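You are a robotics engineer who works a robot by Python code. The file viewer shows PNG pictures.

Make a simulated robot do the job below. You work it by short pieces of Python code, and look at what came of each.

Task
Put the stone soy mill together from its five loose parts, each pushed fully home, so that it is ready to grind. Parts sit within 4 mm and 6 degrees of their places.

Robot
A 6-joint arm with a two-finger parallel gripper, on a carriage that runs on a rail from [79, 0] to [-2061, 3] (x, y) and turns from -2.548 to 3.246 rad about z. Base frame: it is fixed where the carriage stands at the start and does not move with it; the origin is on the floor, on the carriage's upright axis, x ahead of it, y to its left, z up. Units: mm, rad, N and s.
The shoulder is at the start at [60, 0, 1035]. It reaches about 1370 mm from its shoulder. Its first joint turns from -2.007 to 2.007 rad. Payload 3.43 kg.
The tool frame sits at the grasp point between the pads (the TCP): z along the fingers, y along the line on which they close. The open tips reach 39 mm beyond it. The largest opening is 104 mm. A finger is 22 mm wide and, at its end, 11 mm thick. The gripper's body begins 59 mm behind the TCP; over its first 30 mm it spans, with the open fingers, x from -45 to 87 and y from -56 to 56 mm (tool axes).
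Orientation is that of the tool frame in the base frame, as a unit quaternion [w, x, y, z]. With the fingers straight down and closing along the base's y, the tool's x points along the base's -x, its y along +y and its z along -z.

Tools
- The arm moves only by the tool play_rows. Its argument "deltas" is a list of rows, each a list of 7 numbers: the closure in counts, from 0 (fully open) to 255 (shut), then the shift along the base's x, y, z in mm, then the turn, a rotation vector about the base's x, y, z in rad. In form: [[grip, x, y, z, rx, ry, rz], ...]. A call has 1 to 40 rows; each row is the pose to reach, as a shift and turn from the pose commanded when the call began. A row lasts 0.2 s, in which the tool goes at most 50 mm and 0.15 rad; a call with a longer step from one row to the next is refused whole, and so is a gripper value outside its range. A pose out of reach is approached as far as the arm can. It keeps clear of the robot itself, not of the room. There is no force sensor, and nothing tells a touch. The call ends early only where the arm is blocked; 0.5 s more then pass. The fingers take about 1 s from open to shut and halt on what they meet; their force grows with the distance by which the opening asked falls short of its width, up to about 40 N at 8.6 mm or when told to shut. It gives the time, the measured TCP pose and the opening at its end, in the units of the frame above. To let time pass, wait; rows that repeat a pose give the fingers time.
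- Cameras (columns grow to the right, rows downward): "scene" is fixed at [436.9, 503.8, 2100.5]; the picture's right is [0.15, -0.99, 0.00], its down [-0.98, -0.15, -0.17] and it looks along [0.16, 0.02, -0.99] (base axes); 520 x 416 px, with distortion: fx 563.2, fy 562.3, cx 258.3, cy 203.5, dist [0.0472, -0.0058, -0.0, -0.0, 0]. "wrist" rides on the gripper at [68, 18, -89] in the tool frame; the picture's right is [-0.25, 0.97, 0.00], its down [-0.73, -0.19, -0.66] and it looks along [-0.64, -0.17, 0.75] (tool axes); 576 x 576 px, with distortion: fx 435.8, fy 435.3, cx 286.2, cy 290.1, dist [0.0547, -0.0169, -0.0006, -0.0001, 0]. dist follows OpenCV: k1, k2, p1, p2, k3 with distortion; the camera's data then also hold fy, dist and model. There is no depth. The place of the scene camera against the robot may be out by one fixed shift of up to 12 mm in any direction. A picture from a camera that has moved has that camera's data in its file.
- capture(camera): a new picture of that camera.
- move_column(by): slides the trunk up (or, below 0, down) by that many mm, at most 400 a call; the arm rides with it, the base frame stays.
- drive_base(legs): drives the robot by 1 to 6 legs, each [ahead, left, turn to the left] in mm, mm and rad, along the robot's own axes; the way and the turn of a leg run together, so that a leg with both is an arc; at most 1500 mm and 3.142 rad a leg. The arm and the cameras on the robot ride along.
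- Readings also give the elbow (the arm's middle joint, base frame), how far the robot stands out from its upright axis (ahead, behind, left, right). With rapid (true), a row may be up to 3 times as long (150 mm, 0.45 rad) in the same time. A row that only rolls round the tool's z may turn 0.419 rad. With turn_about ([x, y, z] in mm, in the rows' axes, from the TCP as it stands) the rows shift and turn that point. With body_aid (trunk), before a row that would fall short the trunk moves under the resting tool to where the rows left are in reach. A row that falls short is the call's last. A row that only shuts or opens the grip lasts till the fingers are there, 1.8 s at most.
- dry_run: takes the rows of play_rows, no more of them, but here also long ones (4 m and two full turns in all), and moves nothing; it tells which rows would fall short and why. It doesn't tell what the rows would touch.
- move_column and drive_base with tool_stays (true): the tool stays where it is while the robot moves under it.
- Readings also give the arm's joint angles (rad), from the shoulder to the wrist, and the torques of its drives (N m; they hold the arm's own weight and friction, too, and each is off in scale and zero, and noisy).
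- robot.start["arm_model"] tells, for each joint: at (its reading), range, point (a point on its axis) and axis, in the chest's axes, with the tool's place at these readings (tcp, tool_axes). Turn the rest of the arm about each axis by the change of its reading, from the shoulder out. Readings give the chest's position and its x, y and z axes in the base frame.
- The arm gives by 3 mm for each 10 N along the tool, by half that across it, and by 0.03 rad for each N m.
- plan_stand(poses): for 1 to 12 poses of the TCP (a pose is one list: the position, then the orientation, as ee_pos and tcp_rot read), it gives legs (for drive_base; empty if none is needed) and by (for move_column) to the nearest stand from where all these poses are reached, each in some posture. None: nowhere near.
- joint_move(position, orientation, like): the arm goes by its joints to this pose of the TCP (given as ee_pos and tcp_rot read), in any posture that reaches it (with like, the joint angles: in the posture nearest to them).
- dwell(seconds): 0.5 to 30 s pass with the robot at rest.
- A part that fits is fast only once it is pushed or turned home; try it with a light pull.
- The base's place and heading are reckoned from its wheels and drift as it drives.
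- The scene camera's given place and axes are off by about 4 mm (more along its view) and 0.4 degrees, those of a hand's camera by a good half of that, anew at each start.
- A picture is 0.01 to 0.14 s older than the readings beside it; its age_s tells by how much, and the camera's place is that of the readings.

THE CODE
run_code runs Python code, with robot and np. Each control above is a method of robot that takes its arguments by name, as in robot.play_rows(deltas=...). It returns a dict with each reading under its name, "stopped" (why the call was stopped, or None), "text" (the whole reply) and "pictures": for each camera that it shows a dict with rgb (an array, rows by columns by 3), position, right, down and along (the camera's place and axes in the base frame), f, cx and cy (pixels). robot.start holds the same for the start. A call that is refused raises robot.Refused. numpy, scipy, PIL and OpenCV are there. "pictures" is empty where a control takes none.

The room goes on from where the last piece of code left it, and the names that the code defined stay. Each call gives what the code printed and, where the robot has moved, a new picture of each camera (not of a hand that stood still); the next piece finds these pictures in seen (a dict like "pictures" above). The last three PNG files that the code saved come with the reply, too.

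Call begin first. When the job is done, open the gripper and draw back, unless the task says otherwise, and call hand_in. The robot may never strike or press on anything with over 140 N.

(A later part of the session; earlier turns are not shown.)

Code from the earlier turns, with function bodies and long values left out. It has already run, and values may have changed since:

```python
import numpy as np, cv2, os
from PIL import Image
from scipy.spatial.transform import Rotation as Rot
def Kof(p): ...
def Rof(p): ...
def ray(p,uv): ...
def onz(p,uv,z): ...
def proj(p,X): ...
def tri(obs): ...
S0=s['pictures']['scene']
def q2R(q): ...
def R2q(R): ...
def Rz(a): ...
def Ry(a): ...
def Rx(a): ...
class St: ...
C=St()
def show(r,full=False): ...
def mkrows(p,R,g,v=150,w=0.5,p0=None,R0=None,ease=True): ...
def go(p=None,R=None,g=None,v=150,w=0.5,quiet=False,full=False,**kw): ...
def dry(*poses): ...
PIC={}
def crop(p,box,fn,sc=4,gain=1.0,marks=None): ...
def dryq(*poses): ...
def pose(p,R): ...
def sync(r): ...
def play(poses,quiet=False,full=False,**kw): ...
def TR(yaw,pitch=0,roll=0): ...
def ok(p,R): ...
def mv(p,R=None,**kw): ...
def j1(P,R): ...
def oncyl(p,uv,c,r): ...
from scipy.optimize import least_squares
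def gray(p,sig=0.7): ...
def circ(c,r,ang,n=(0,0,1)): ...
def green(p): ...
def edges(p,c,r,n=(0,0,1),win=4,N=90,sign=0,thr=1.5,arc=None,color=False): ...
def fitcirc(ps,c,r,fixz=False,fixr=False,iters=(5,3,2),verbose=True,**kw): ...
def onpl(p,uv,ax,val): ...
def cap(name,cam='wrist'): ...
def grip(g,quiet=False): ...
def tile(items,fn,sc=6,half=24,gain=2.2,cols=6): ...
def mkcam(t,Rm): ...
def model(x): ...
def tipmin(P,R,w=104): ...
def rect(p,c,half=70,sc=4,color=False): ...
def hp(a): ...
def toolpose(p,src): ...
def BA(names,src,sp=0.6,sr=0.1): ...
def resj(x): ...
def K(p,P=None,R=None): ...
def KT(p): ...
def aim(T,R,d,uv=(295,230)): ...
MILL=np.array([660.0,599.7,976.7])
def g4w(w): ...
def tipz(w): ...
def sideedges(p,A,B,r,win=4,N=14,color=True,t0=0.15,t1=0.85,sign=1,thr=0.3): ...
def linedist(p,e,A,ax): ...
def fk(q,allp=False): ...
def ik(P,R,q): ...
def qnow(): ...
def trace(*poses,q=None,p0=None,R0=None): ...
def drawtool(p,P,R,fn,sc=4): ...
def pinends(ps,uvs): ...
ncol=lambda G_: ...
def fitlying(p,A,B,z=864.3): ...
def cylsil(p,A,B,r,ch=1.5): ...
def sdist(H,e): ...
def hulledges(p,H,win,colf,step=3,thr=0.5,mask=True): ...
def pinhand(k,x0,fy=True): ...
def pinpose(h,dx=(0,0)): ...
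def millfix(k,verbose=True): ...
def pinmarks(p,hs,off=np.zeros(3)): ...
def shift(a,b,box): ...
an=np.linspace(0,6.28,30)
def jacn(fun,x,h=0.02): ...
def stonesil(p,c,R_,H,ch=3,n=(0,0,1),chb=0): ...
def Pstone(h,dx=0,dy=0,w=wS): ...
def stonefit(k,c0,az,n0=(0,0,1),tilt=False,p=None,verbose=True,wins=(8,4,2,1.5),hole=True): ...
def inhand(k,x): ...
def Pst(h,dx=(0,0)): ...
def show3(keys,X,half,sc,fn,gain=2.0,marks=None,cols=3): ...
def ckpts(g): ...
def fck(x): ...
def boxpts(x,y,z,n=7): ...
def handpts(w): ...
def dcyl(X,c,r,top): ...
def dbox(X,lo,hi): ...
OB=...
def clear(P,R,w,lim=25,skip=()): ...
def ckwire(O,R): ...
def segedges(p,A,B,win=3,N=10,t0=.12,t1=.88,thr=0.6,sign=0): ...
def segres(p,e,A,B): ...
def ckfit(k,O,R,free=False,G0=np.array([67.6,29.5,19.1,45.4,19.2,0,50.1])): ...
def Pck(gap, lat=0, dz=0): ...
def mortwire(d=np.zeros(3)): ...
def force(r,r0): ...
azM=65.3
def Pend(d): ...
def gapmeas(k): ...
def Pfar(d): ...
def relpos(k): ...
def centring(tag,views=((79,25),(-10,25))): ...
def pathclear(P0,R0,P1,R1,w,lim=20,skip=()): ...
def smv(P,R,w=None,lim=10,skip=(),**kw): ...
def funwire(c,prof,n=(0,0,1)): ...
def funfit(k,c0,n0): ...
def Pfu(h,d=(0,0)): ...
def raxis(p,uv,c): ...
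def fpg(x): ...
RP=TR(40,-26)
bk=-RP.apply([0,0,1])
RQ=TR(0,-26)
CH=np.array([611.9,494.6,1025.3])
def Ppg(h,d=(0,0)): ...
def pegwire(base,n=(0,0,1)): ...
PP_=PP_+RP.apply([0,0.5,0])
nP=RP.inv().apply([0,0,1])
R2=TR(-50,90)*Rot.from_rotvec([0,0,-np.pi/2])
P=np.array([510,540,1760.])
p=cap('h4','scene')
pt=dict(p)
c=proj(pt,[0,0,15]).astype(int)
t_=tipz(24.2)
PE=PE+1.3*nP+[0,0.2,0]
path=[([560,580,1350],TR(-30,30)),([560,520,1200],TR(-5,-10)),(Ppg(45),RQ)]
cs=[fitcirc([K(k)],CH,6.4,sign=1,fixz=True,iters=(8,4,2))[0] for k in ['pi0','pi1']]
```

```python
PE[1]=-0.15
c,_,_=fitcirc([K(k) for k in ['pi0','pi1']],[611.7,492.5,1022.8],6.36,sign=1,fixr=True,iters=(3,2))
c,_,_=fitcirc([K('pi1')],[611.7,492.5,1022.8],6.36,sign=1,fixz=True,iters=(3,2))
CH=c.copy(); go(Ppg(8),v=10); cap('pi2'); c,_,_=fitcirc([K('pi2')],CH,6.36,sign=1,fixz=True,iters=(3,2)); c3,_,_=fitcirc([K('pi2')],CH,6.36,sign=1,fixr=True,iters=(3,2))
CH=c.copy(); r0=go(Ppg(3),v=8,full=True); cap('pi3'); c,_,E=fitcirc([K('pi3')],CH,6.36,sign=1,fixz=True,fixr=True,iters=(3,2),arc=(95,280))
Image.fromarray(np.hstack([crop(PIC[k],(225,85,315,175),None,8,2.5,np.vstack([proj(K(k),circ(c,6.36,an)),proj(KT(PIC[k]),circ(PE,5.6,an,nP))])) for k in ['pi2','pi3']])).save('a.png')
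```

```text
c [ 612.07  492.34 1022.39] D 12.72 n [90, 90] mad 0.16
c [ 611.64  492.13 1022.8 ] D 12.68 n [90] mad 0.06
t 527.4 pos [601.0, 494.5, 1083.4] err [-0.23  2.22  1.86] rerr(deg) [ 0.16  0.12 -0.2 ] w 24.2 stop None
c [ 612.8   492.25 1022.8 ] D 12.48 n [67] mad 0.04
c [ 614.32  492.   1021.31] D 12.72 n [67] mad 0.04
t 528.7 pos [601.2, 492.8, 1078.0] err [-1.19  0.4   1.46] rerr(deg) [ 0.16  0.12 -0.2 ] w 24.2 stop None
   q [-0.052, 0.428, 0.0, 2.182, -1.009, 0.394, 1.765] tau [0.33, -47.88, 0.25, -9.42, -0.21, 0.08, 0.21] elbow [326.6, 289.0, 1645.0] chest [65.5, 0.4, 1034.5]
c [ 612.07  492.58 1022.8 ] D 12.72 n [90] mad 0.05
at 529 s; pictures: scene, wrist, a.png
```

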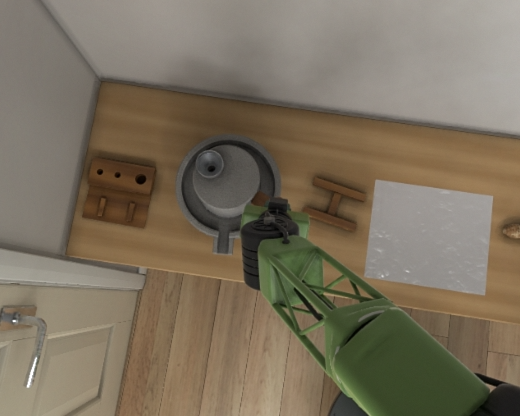

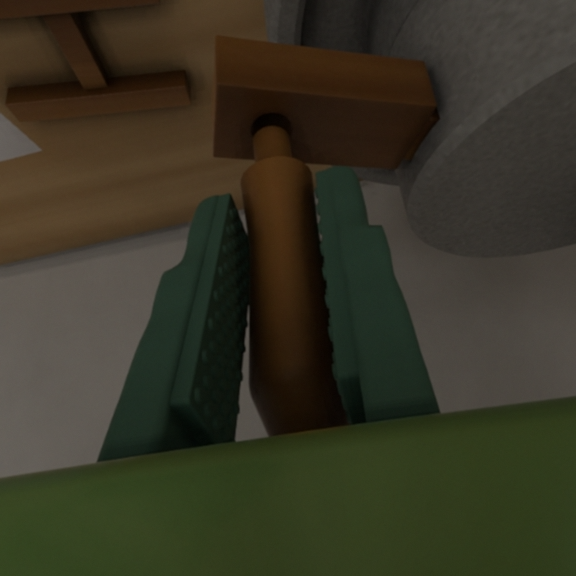

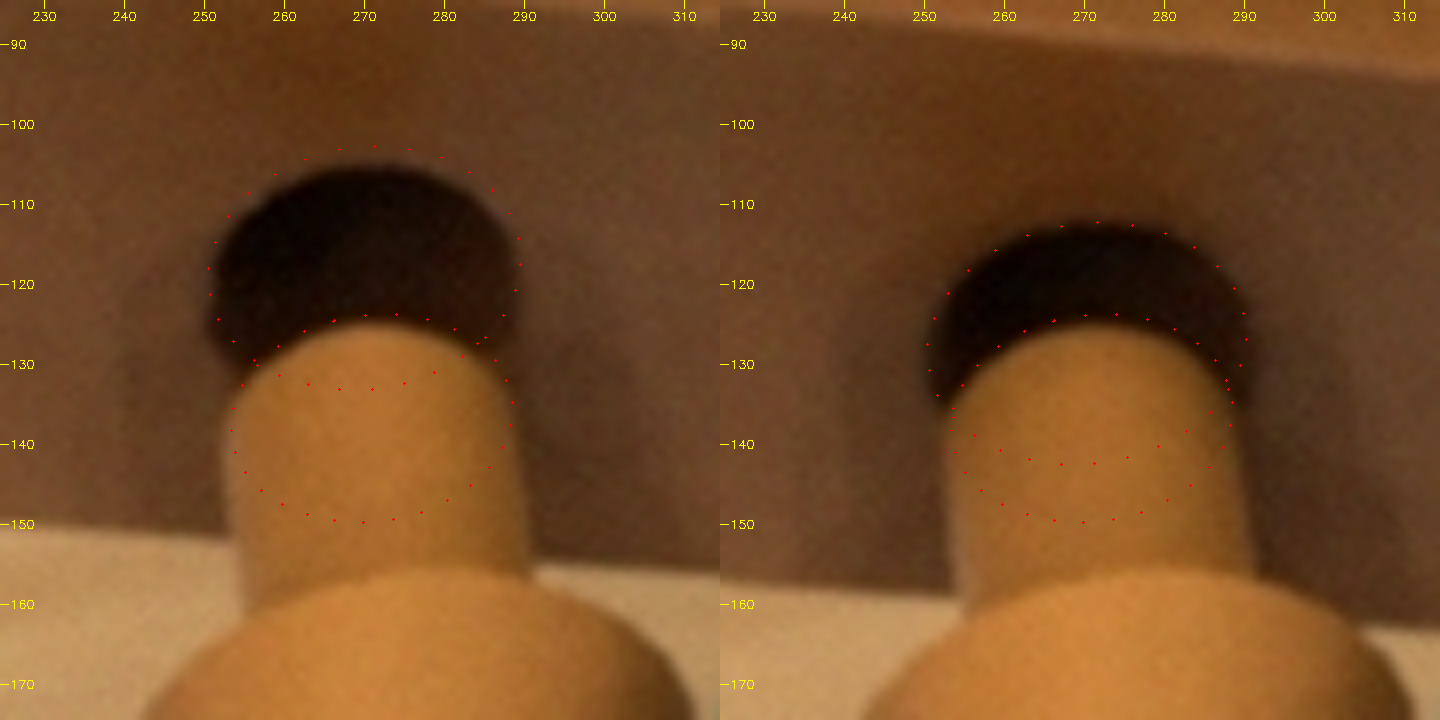

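```python
CH=np.array([612.35,492.55,1022.8]); ims=[]
for i,h in enumerate([0.5,-1.5,-3.5,-7,-11,-15,-17,-18.5,-20]):
    r=go(Ppg(h),v=8,full=True); k='pj%d'%i; cap(k); Fz=force(r,r0); print('   h',h,'force',Fz); ims.append(crop(PIC[k],(215,100,335,200),None,3,2.5))
    if Fz[2]<-7: break
while len(ims)<10: ims.append(ims[0]*0)
Image.fromarray(np.vstack([np.hstack(ims[:5]),np.hstack(ims[5:])])).save('a.png')
```

```text
t 529.5 pos [600.6, 492.4, 1076.3] err [-1.34 -0.3   2.26] rerr(deg) [ 0.16  0.12 -0.2 ] w 24.2 stop None
   q [-0.052, 0.431, 0.0, 2.183, -1.019, 0.391, 1.777] tau [-0.22, -47.97, -0.56, -11.17, -0.21, 0.23, 0.13] elbow [328.3, 291.4, 1642.2] chest [65.5, 0.5, 1034.5]
   h 0.5 force [0.71 0.79 1.45]
t 530.1 pos [601.8, 493.0, 1072.9] err [-0.14  0.3   0.86] rerr(deg) [ 0.14  0.12 -0.09] w 24.2 stop None
   q [-0.052, 0.435, 0.0, 2.185, -1.028, 0.389, 1.785] tau [0.14, -47.36, -0.72, -9.79, -0.13, 0.02, 0.12] elbow [327.4, 288.4, 1643.2] chest [65.4, 0.3, 1034.5]
   h -1.5 force [ 0.2   0.51 -0.5 ]
t 530.8 pos [600.4, 493.1, 1071.0] err [-1.54  0.4   0.96] rerr(deg) [ 0.16  0.12 -0.2 ] w 24.2 stop None
   q [-0.052, 0.436, 0.0, 2.187, -1.038, 0.387, 1.796] tau [0.86, -47.82, 0.05, -9.87, -0.12, 0.31, 0.15] elbow [329.5, 291.4, 1638.8] chest [65.5, 0.5, 1034.5]
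   h -3.5 force [ 0.62 -0.59  0.29]
t 531.7 pos [600.4, 493.3, 1068.2] err [-1.54  0.6   1.66] rerr(deg) [ 0.16  0.12 -0.2 ] w 24.2 stop None
   q [-0.052, 0.442, 0.0, 2.189, -1.051, 0.384, 1.81] tau [0.03, -46.98, -0.2, -9.49, -0.27, 0.06, 0.18] elbow [330.3, 292.2, 1640.3] chest [65.4, 0.4, 1034.5]
   h -7 force [ 0.4   0.47 -0.97]
t 532.9 pos [601.1, 493.1, 1063.1] err [-0.84  0.4   0.56] rerr(deg) [ 0.14  0.12 -0.09] w 24.2 stop None
   q [-0.052, 0.447, 0.0, 2.192, -1.072, 0.38, 1.833] tau [0.77, -47.57, 0.3, -9.5, -0.25, 0.12, 0.15] elbow [331.6, 296.0, 1636.4] chest [65.5, 0.4, 1034.5]
   h -11 force [ 0.81 -0.11 -0.5 ]
t 533.8 pos [600.3, 493.4, 1060.0] err [-1.64  0.7   1.46] rerr(deg) [ 0.14  0.12 -0.09] w 24.2 stop None
   q [-0.052, 0.452, 0.0, 2.194, -1.086, 0.377, 1.848] tau [-0.21, -48.68, -0.85, -8.88, -0.18, 0.0, 0.13] elbow [338.2, 301.9, 1636.8] chest [65.5, 0.4, 1034.5]
   h -15 force [-1.55 -0.15  0.9 ]
t 534.5 pos [600.6, 493.5, 1058.8] err [-1.34  0.8   2.26] rerr(deg) [ 0.14  0.12 -0.09] w 24.2 stop None
   q [-0.052, 0.454, 0.0, 2.197, -1.098, 0.374, 1.862] tau [-0.06, -47.12, -0.34, -8.93, -0.28, 0.12, 0.13] elbow [337.6, 295.7, 1636.2] chest [65.4, 0.3, 1034.5]
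   h -17 force [-0.27 -0.02 -0.86]
t 534.8 pos [600.5, 493.4, 1058.5] err [-1.44  0.7   3.46] rerr(deg) [ 0.36 -0.02 -0.03] w 24.2 stop None
   q [-0.052, 0.454, 0.0, 2.197, -1.107, 0.374, 1.869] tau [-0.72, -43.6, -0.2, -7.25, 0.18, -0.16, 0.01] elbow [337.6, 295.7, 1636.2] chest [65.3, 0.2, 1034.6]
   h -18.5 force [-1.68  0.32 -6.06]
t 535.2 pos [600.4, 493.4, 1058.3] err [-1.54  0.7   4.76] rerr(deg) [ 0.16 -0.02 -0.2 ] w 24.2 stop None
   q [-0.054, 0.456, 0.0, 2.199, -1.112, 0.372, 1.878] tau [-0.94, -41.44, -0.25, -6.78, 0.39, -0.26, -0.07] elbow [337.5, 301.4, 1636.1] chest [65.3, 0.2, 1034.6]
   h -20 force [-1.69  0.68 -9.  ]
at 535 s; pictures: scene, wrist, a.png
```

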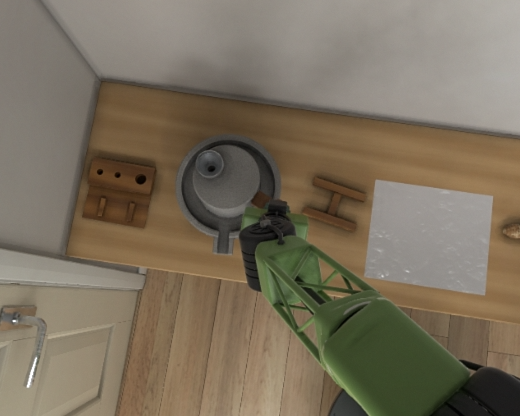

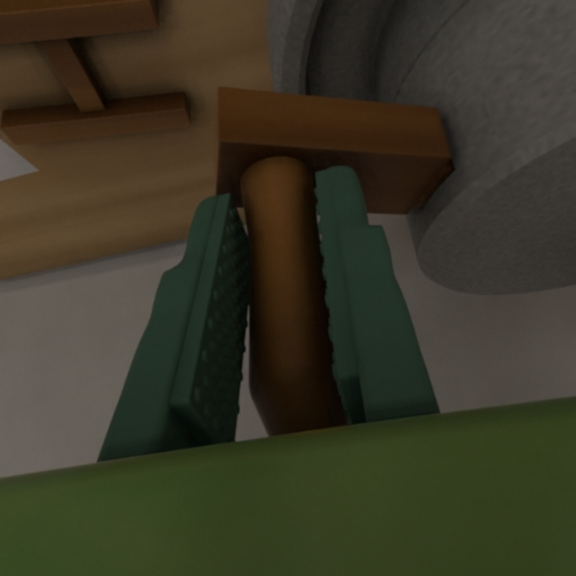

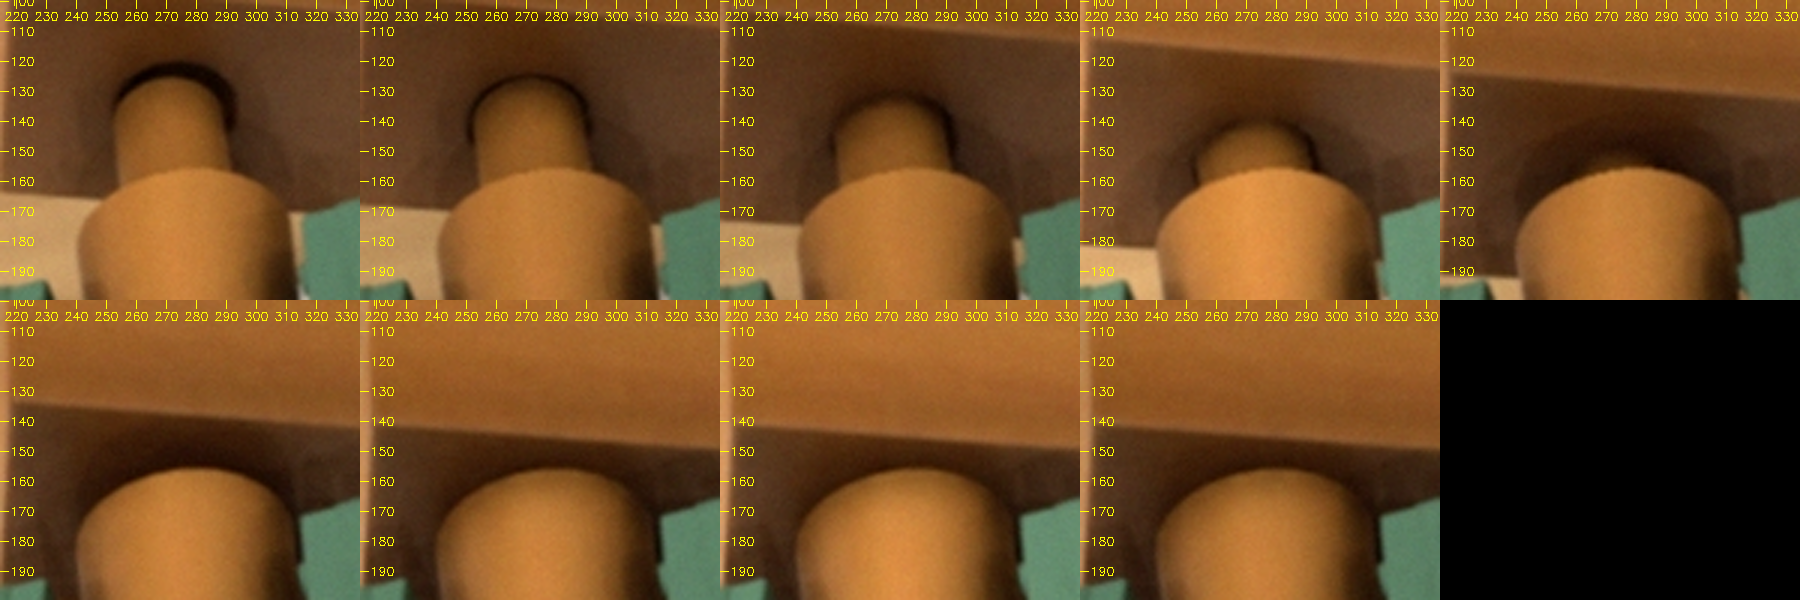

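```python
go(Ppg(-17.3),v=6,full=True); P_=C.p.copy(); bq=-RQ.apply([0,0,1])
play([(P_+bq*a,RQ,g4w(w)) for w,a in ((16,0),(21,0),(25,0),(29,.5),(35,1.5),(42,3),(46,4),(46,4))]); cap('pk0')
go(P_+45*bq,v=25); cap('pk1'); go(P_+110*bq,v=60); grip(0,True)
OB['peg2']=lambda X:dcyl(X,CH,15,1101)
for i,(T,yw,pt,d,uv) in enumerate([([625,525,1045],-15,-22,290,(290,210)),([640,555,1040],60,-10,310,(290,210)),([630,535,1045],130,-15,290,(290,210)),([636,547,1037],79,25,270,(295,150))]):
    R=TR(yw,pt); P=aim(T,R,d,uv); m=pathclear(C.p,C.R,P,R,104,15); print(P,j1(P,R)[:2],m)
    if m:
        smv([C.p[0],C.p[1],1190],C.R,lim=12); smv([P[0],P[1],1190],R,lim=12)
    if clear(P,R,104,12) or ok(P,R) is not True: print('skip'); continue
    smv(P,R,v=100); cap('fin%d'%i)
fs=[k for k in ['fin0','fin1','fin2','fin3'] if k in PIC]; T=[crop(PIC[k],(90,0,490,400),None,2,1.9) for k in fs]
while len(T)<4: T.append(T[0]*0)
Image.fromarray(np.vstack([np.hstack(T[:2]),np.hstack(T[2:])])).save('a.png')
```

```text
t 536.1 pos [600.2, 493.6, 1058.6] err [-1.74  0.9   2.36] rerr(deg) [ 0.14 -0.13 -0.09] w 24.2 stop None
   q [-0.054, 0.454, 0.0, 2.197, -1.103, 0.374, 1.868] tau [0.69, -45.47, -0.32, -7.74, -0.3, -0.11, 0.24] elbow [337.8, 302.6, 1634.9] chest [65.4, 0.3, 1034.4]
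t 538.1 pos [599.5, 493.0, 1060.5] err [-0.69  0.3   0.67] rerr(deg) [ 0.39 -0.13 -0.15] w 45.7 stop None
t 540.5 pos [581.1, 491.6, 1097.1] err [-1.12 -1.1   0.42] rerr(deg) [ 0.39 -0.13 -0.15] w 45.7 stop None
t 542.2 pos [553.1, 493.8, 1154.7] err [-0.62  1.1  -0.4 ] rerr(deg) [ 0.39 -0.13 -0.15] w 45.7 stop None
[ 499.79  575.57 1166.51] (-0.263, 717) {}
t 545.2 pos [498.9, 576.9, 1167.0] err [-0.89  1.33  0.49] rerr(deg) [ 0.06 -0.11  0.14] w 103.7 stop None
[ 564.41  461.73 1201.96] (0.068, 696) {}
t 548.7 pos [564.1, 462.6, 1204.6] err [-0.31  0.87  2.64] rerr(deg) [ 0.33 -0.   -0.11] w 103.7 stop None
[ 693.4   433.86 1181.94] (0.28, 796) {}
t 551.8 pos [692.0, 434.6, 1183.0] err [-1.4   0.74  1.06] rerr(deg) [ 0.07  0.19 -0.01] w 103.7 stop None
[ 638.99  579.44 1199.95] (-0.06, 906) {}
t 554.8 pos [637.8, 579.3, 1201.5] err [-1.19 -0.14  1.55] rerr(deg) [-0.14 -0.1  -0.04] w 103.7 stop None
at 555 s; pictures: scene, wrist, a.png
```

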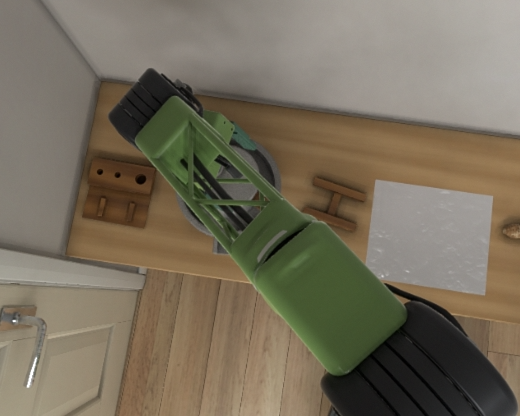

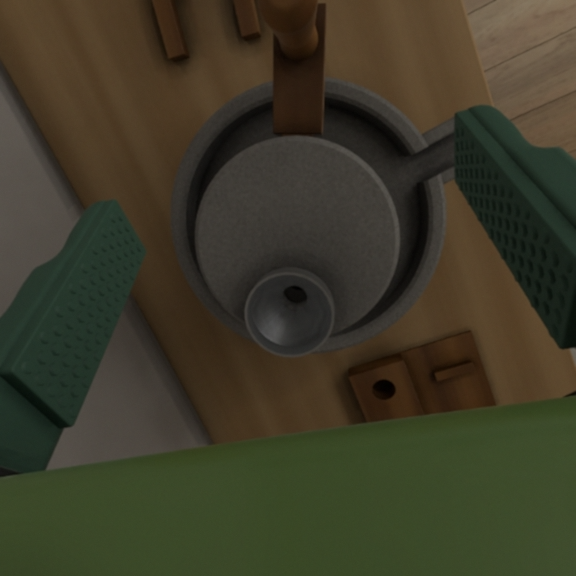

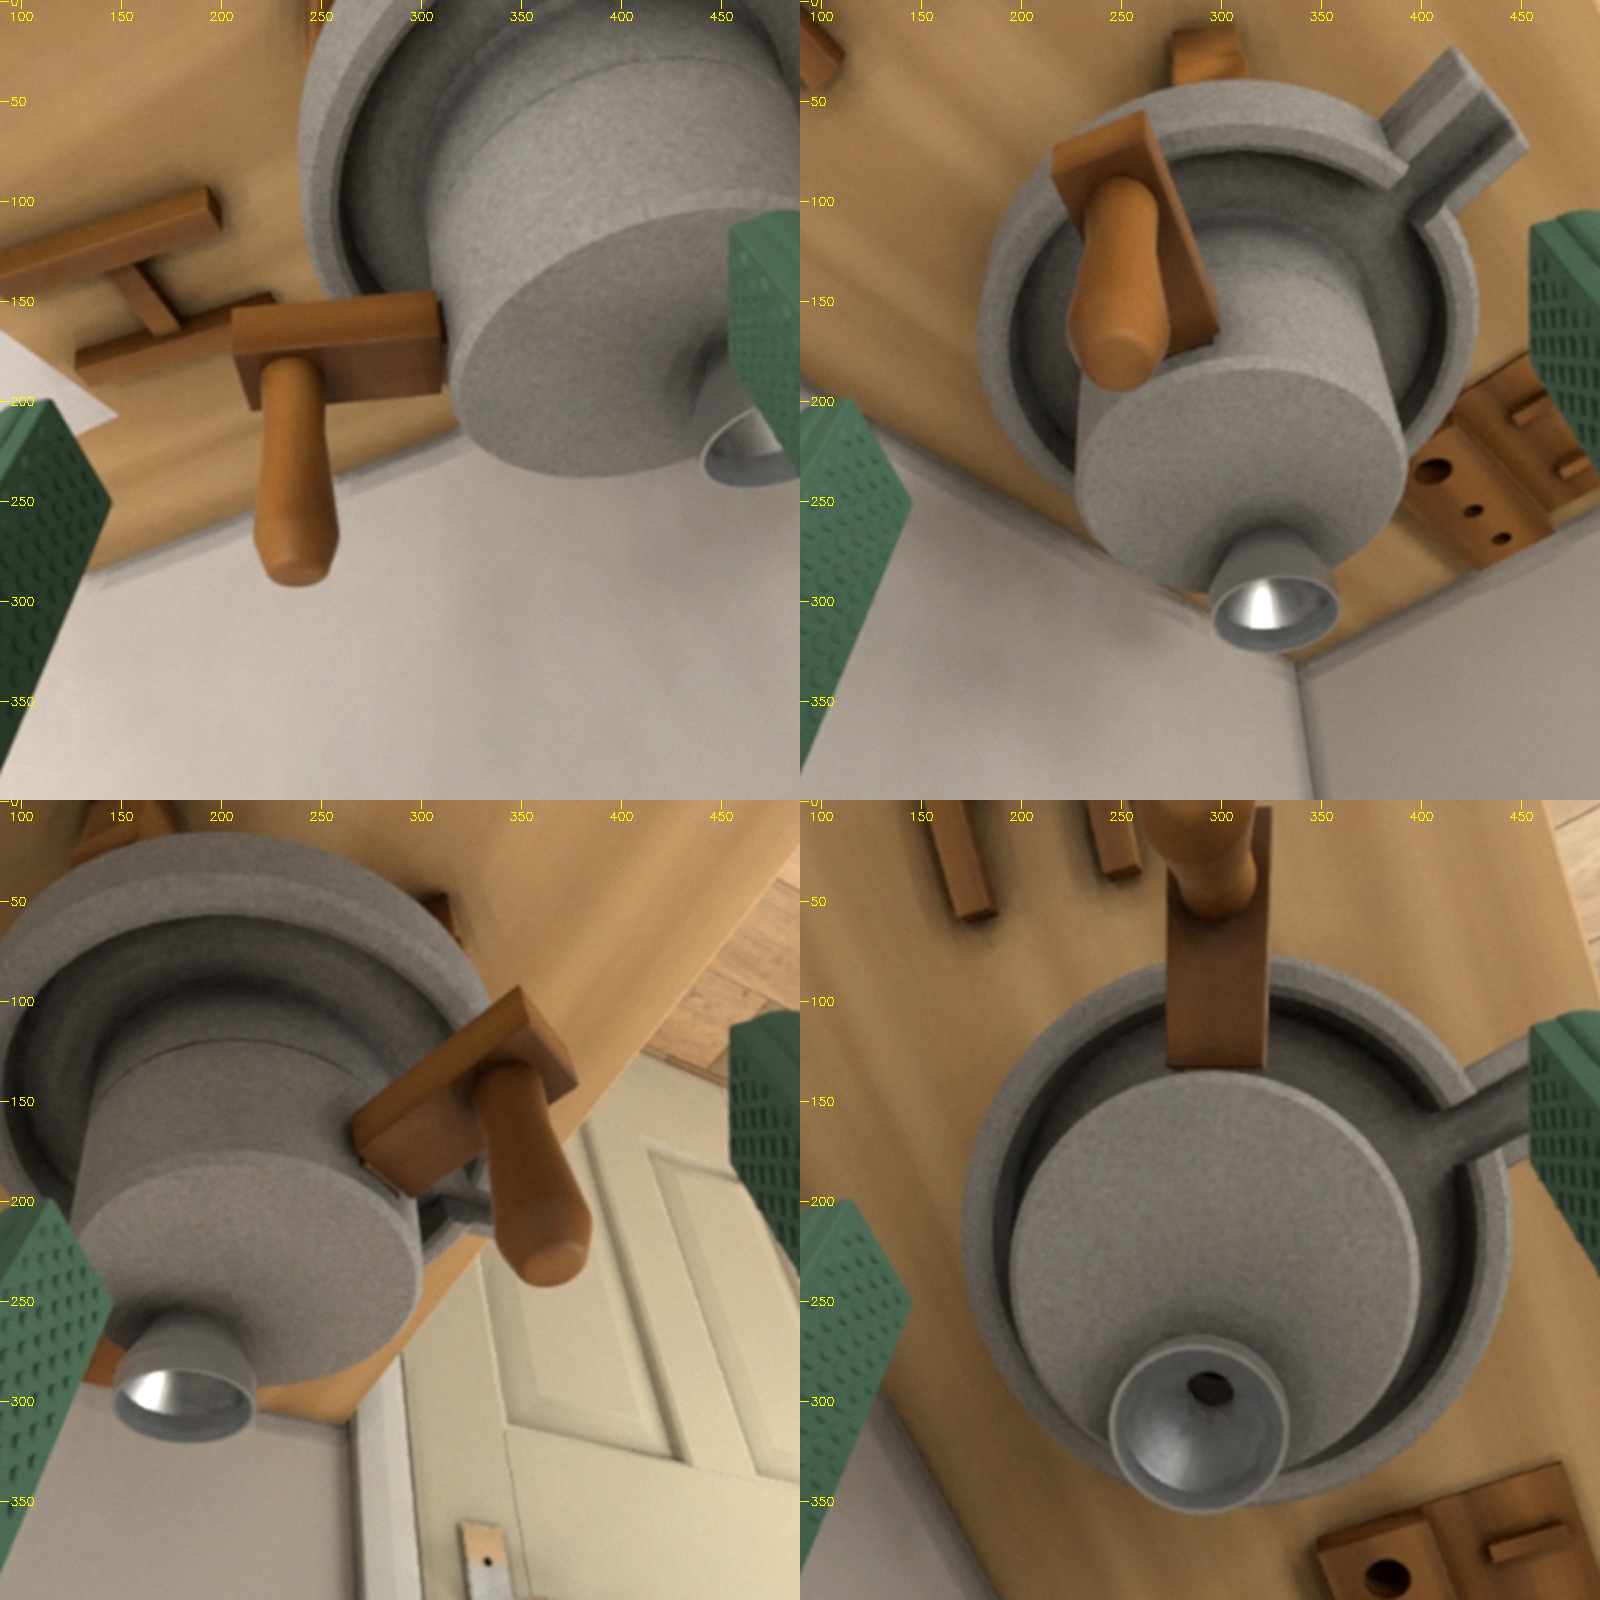

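```python
sts=[stonefit(k,[660.3,599.4,1037.3],azM,wins=(4,2,1.5),hole=False) for k in fs]
p=K('fin3'); c,r_,E=fitcirc([p],np.r_[MILL[:2],958.7],95.9,fixz=True,thr=1,sign=1,iters=(6,3,2)); print('stone vs trough',(sts[3][:3]-c)[:2])
cU,rU,E=fitcirc([K(k) for k in fs[1:]],[674.5,630.5,1071.5],24.3,sign=1,iters=(6,3,2))
Image.fromarray(np.vstack([np.hstack([crop(PIC['fin0'],(195,135,325,215),None,6,2.2),crop(PIC['fin2'],(255,85,385,165),None,6,2.2)]),np.hstack([crop(PIC['fin3'],(235,95,365,175),None,6,2.2),crop(PIC['fin1'],(200,45,330,125),None,6,2.2)])])).save('a.png')
Image.fromarray(np.hstack([crop(PIC[k],b,None,4,2.2) for k,b in [('fin0',(200,165,280,300)),('fin1',(210,75,290,210)),('fin2',(315,115,395,250))]])).save('b.png')
```

```text
stone [ 658.79  599.64 1037.49] az 65.3 tilt [-0.  0.] n 120 0 mad 0.08
  stone [ 658.63  597.4  1037.14] az 65.3 tilt [-0.  0.] n 170 0 mad 0.18
  stone [ 660.1   599.78 1034.6 ] az 65.3 tilt [-0. -0.] n 142 0 mad 0.16
  stone [ 659.91  598.91 1042.25] az 65.3 tilt [0. 0.] n 174 0 mad 0.21
c [660.   599.68 958.7 ] D 192.31 n [70] mad 0.06
stone vs trough [-0.1  -0.77]
c [ 674.39  630.49 1069.8 ] D 48.74 n [75, 76, 90] mad 0.23
at 555 s; pictures: a.png, b.png
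```

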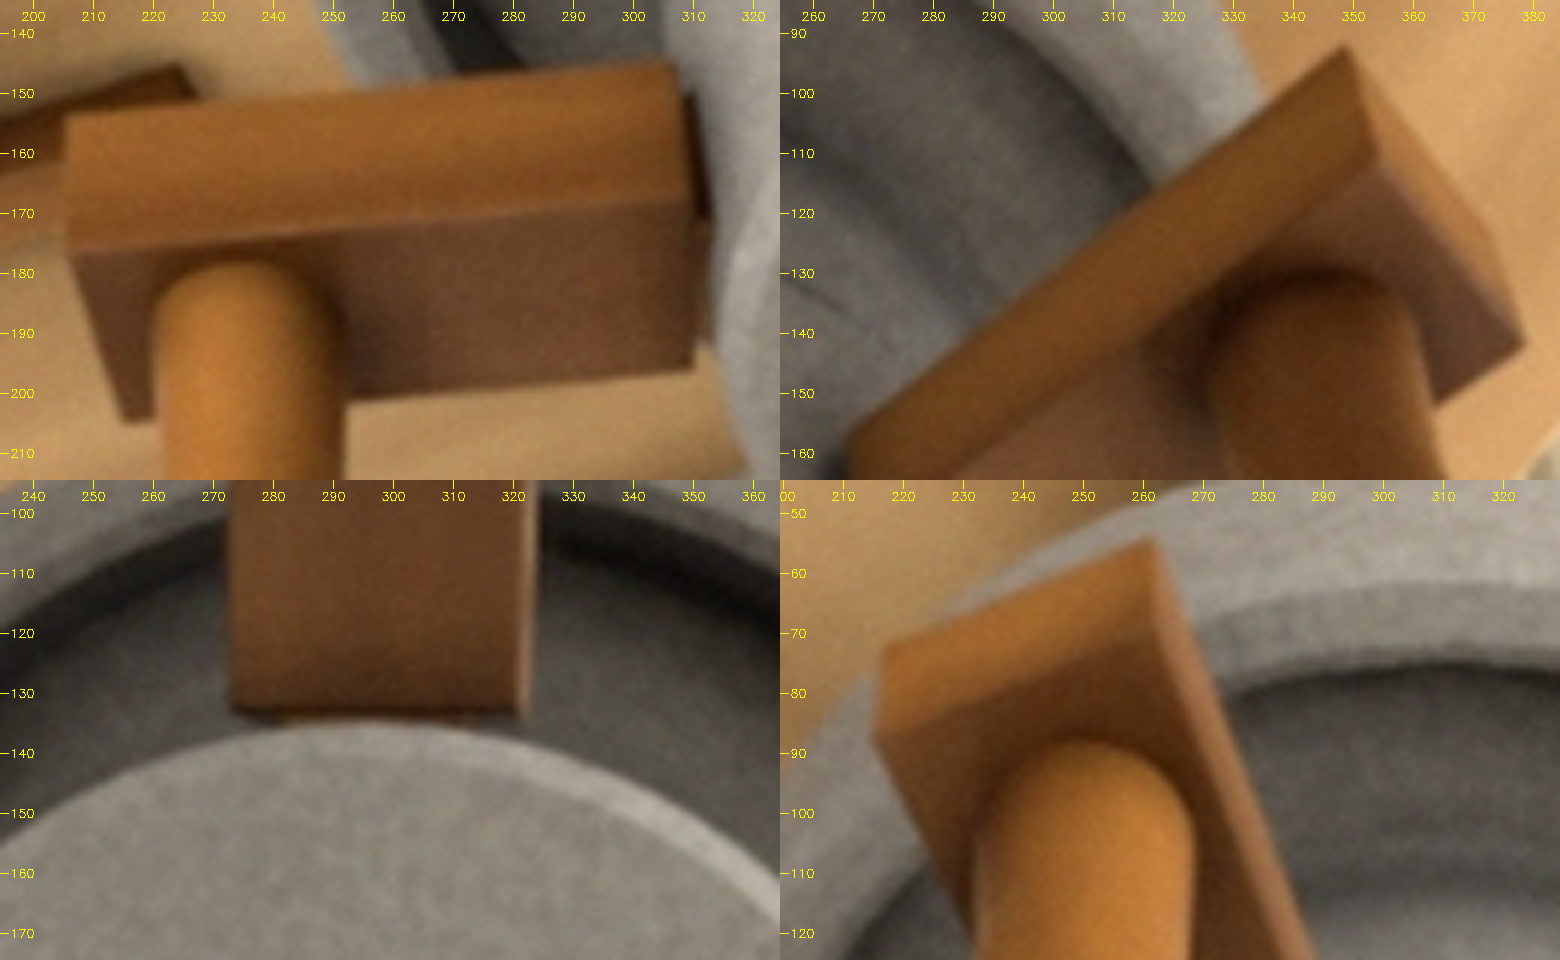

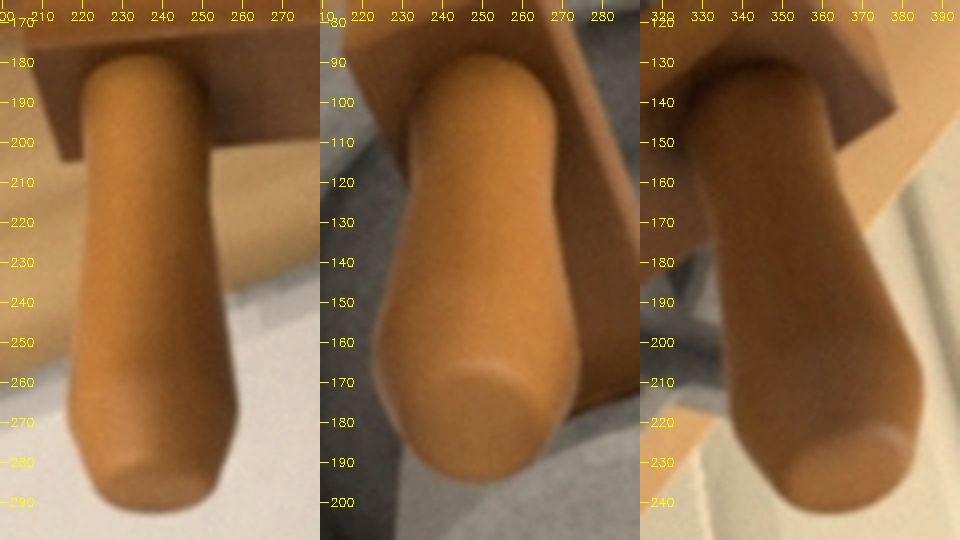

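```python
CO2={'fin0':dict(B=(205.8,176.3),D=(309,167),A=(215,205.3),C=(310.3,196.2),b=(205.3,153.5)),'fin2':dict(A=(354.3,110.3),a=(348.8,91.5),B=(379,142)),'fin1':dict(a=(216.5,72.5),b=(262,53.5),A=(214.8,87.3),B=(262.3,68.5)),'fin3':dict(C=(273,133.3),D=(322.5,133.8))}
M=ckpts([67.7,29.5,19.5,45.4,19.2,0.3,50.2]); ks=list(CO2); KK={k:K(k) for k in ks}
SE_={k:edges(KK[k],np.r_[sts[i][:3]],61.5,win=2,N=120,thr=0.4) for i,k in enumerate(fs)}
TOP={'fin0':(237.8,285.3),'fin1':(249.5,181.5),'fin2':(365,231.5)}
def f(x):
    R=Rot.from_euler('ZYX',x[3:6],degrees=True); o=[]
    for i,k in enumerate(ks):
        d=x[12+3*i:15+3*i]; o+=[(proj(KK[k],x[:3]+d+R.apply(M[n]))-uv)/0.4 for n,uv in CO2[k].items()]+[d/0.5]
        c=x[6:9]+d; o.append((np.linalg.norm(onz(KK[k],SE_[k],c[2])[:,:2]-c[:2],axis=1)-61.5)/1.0)
        if k in TOP: o.append((proj(KK[k],x[9:12]+d)-TOP[k])/0.6)
    return np.concatenate(o)
so=least_squares(f,np.r_[632,539,1025,65,0,0,660,599.4,1037.3,610,490,1097,np.zeros(12)],loss='soft_l1'); x=so.x; R=Rot.from_euler('ZYX',x[3:6],degrees=True)
print('stone',x[6:9]); Rs=Rz(-65.3); print('crank shoulder top, stone frame',Rs.apply(x[:3]-x[6:9]),'yaw pitch roll',x[3:6]); hole=x[:3]+R.apply(M['O']); print('hole',Rs.apply(hole-x[6:9]))
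v=x[9:12]-hole; print('peg top rel. hole (crank axes)',R.inv().apply(v),'tilt from vertical %.1f'%np.degrees(np.arccos(v[2]/np.linalg.norm(v))),Rs.apply(v)); print(np.abs(so.fun).mean())
```

```text
stone [ 659.58  598.31 1036.77]
crank shoulder top, stone frame [-66.1    0.48 -12.85] yaw pitch roll [65.56 -1.98 -0.5 ]
hole [-116.27    0.25  -14.59]
peg top rel. hole (crank axes) [ 1.05 -0.74 74.1 ] tilt from vertical 1.2 [-1.51 -0.1  74.1 ]
0.5431911683295676
at 555 s; pictures: none, as the robot has not moved
```

```python
smv([630,560,1260],TR(50,0),v=120); smv([500,300,1300],TR(35,0),v=150,full=True)
robot.dwell(seconds=3); p=cap('end','scene')
a=S0['rgb']; b=p['rgb']
Image.fromarray(np.vstack([cv2.resize(im[70:310,50:520],None,fx=3,fy=3,interpolation=cv2.INTER_CUBIC) for im in (a,b)])).save('a.png')
print(C.last['width'])
```

```text
t 556.9 pos [627.8, 561.4, 1260.8] err [-2.2  1.4  0.8] rerr(deg) [ 0.   0.  -0.1] w 103.7 stop None
t 559.5 pos [498.7, 300.7, 1300.6] err [-1.3  0.7  0.6] rerr(deg) [0.04 0.25 0.02] w 103.7 stop None
   q [0.209, 0.016, 0.0, 2.124, 0.003, 1.005, -0.033] tau [0.66, -23.87, 0.75, -13.86, -0.02, 0.06, 0.21] elbow [152.7, 77.7, 1723.6] chest [65.5, 0.5, 1034.5]
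103.7
at 562 s; pictures: scene, wrist, a.png
```

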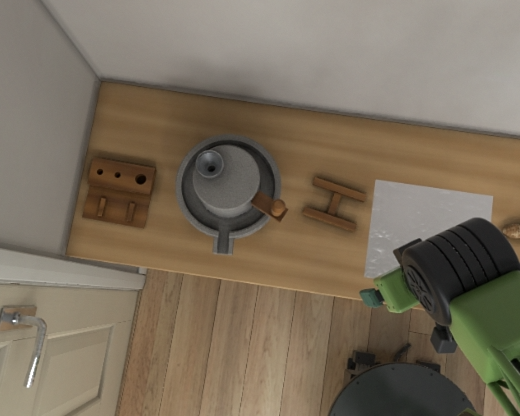

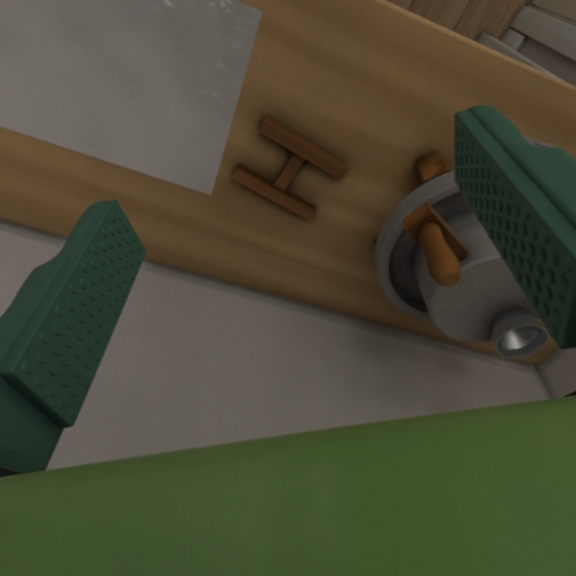

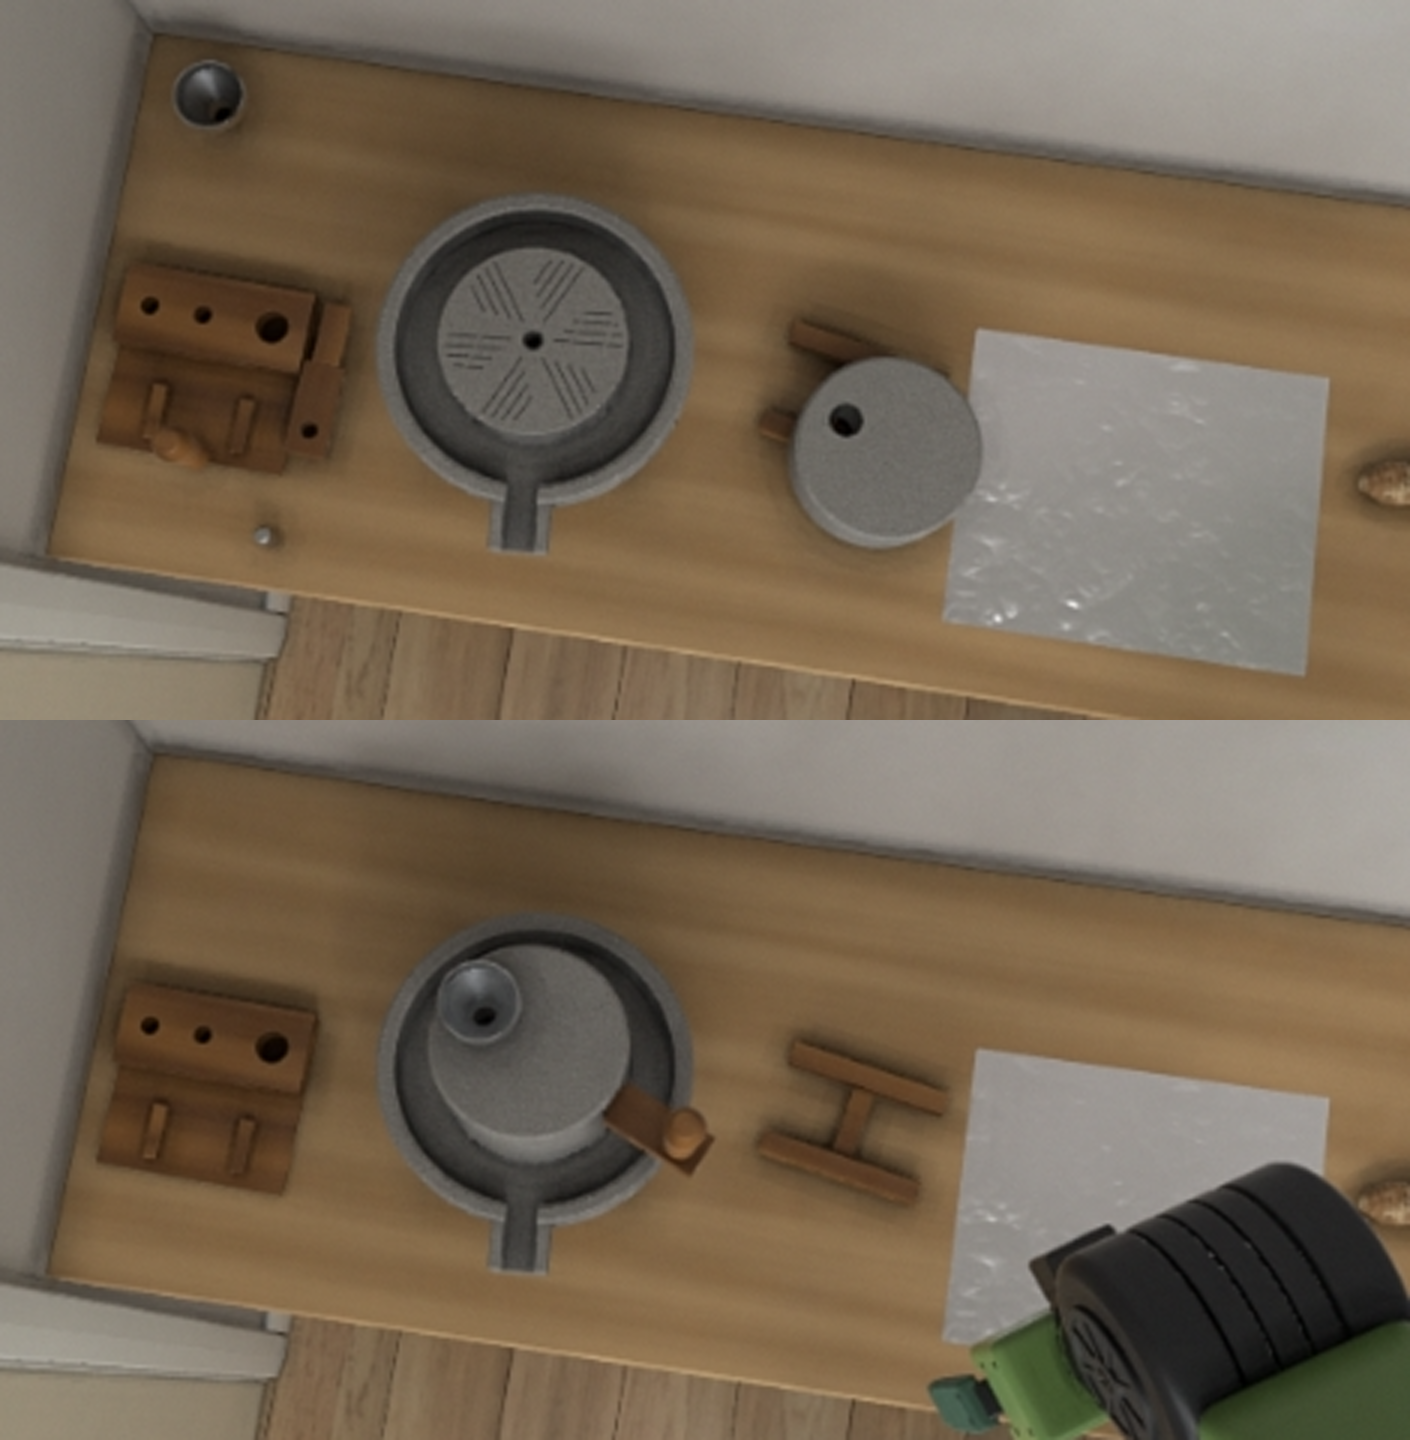

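Request:
hand_in()

```text
Handed in.
```

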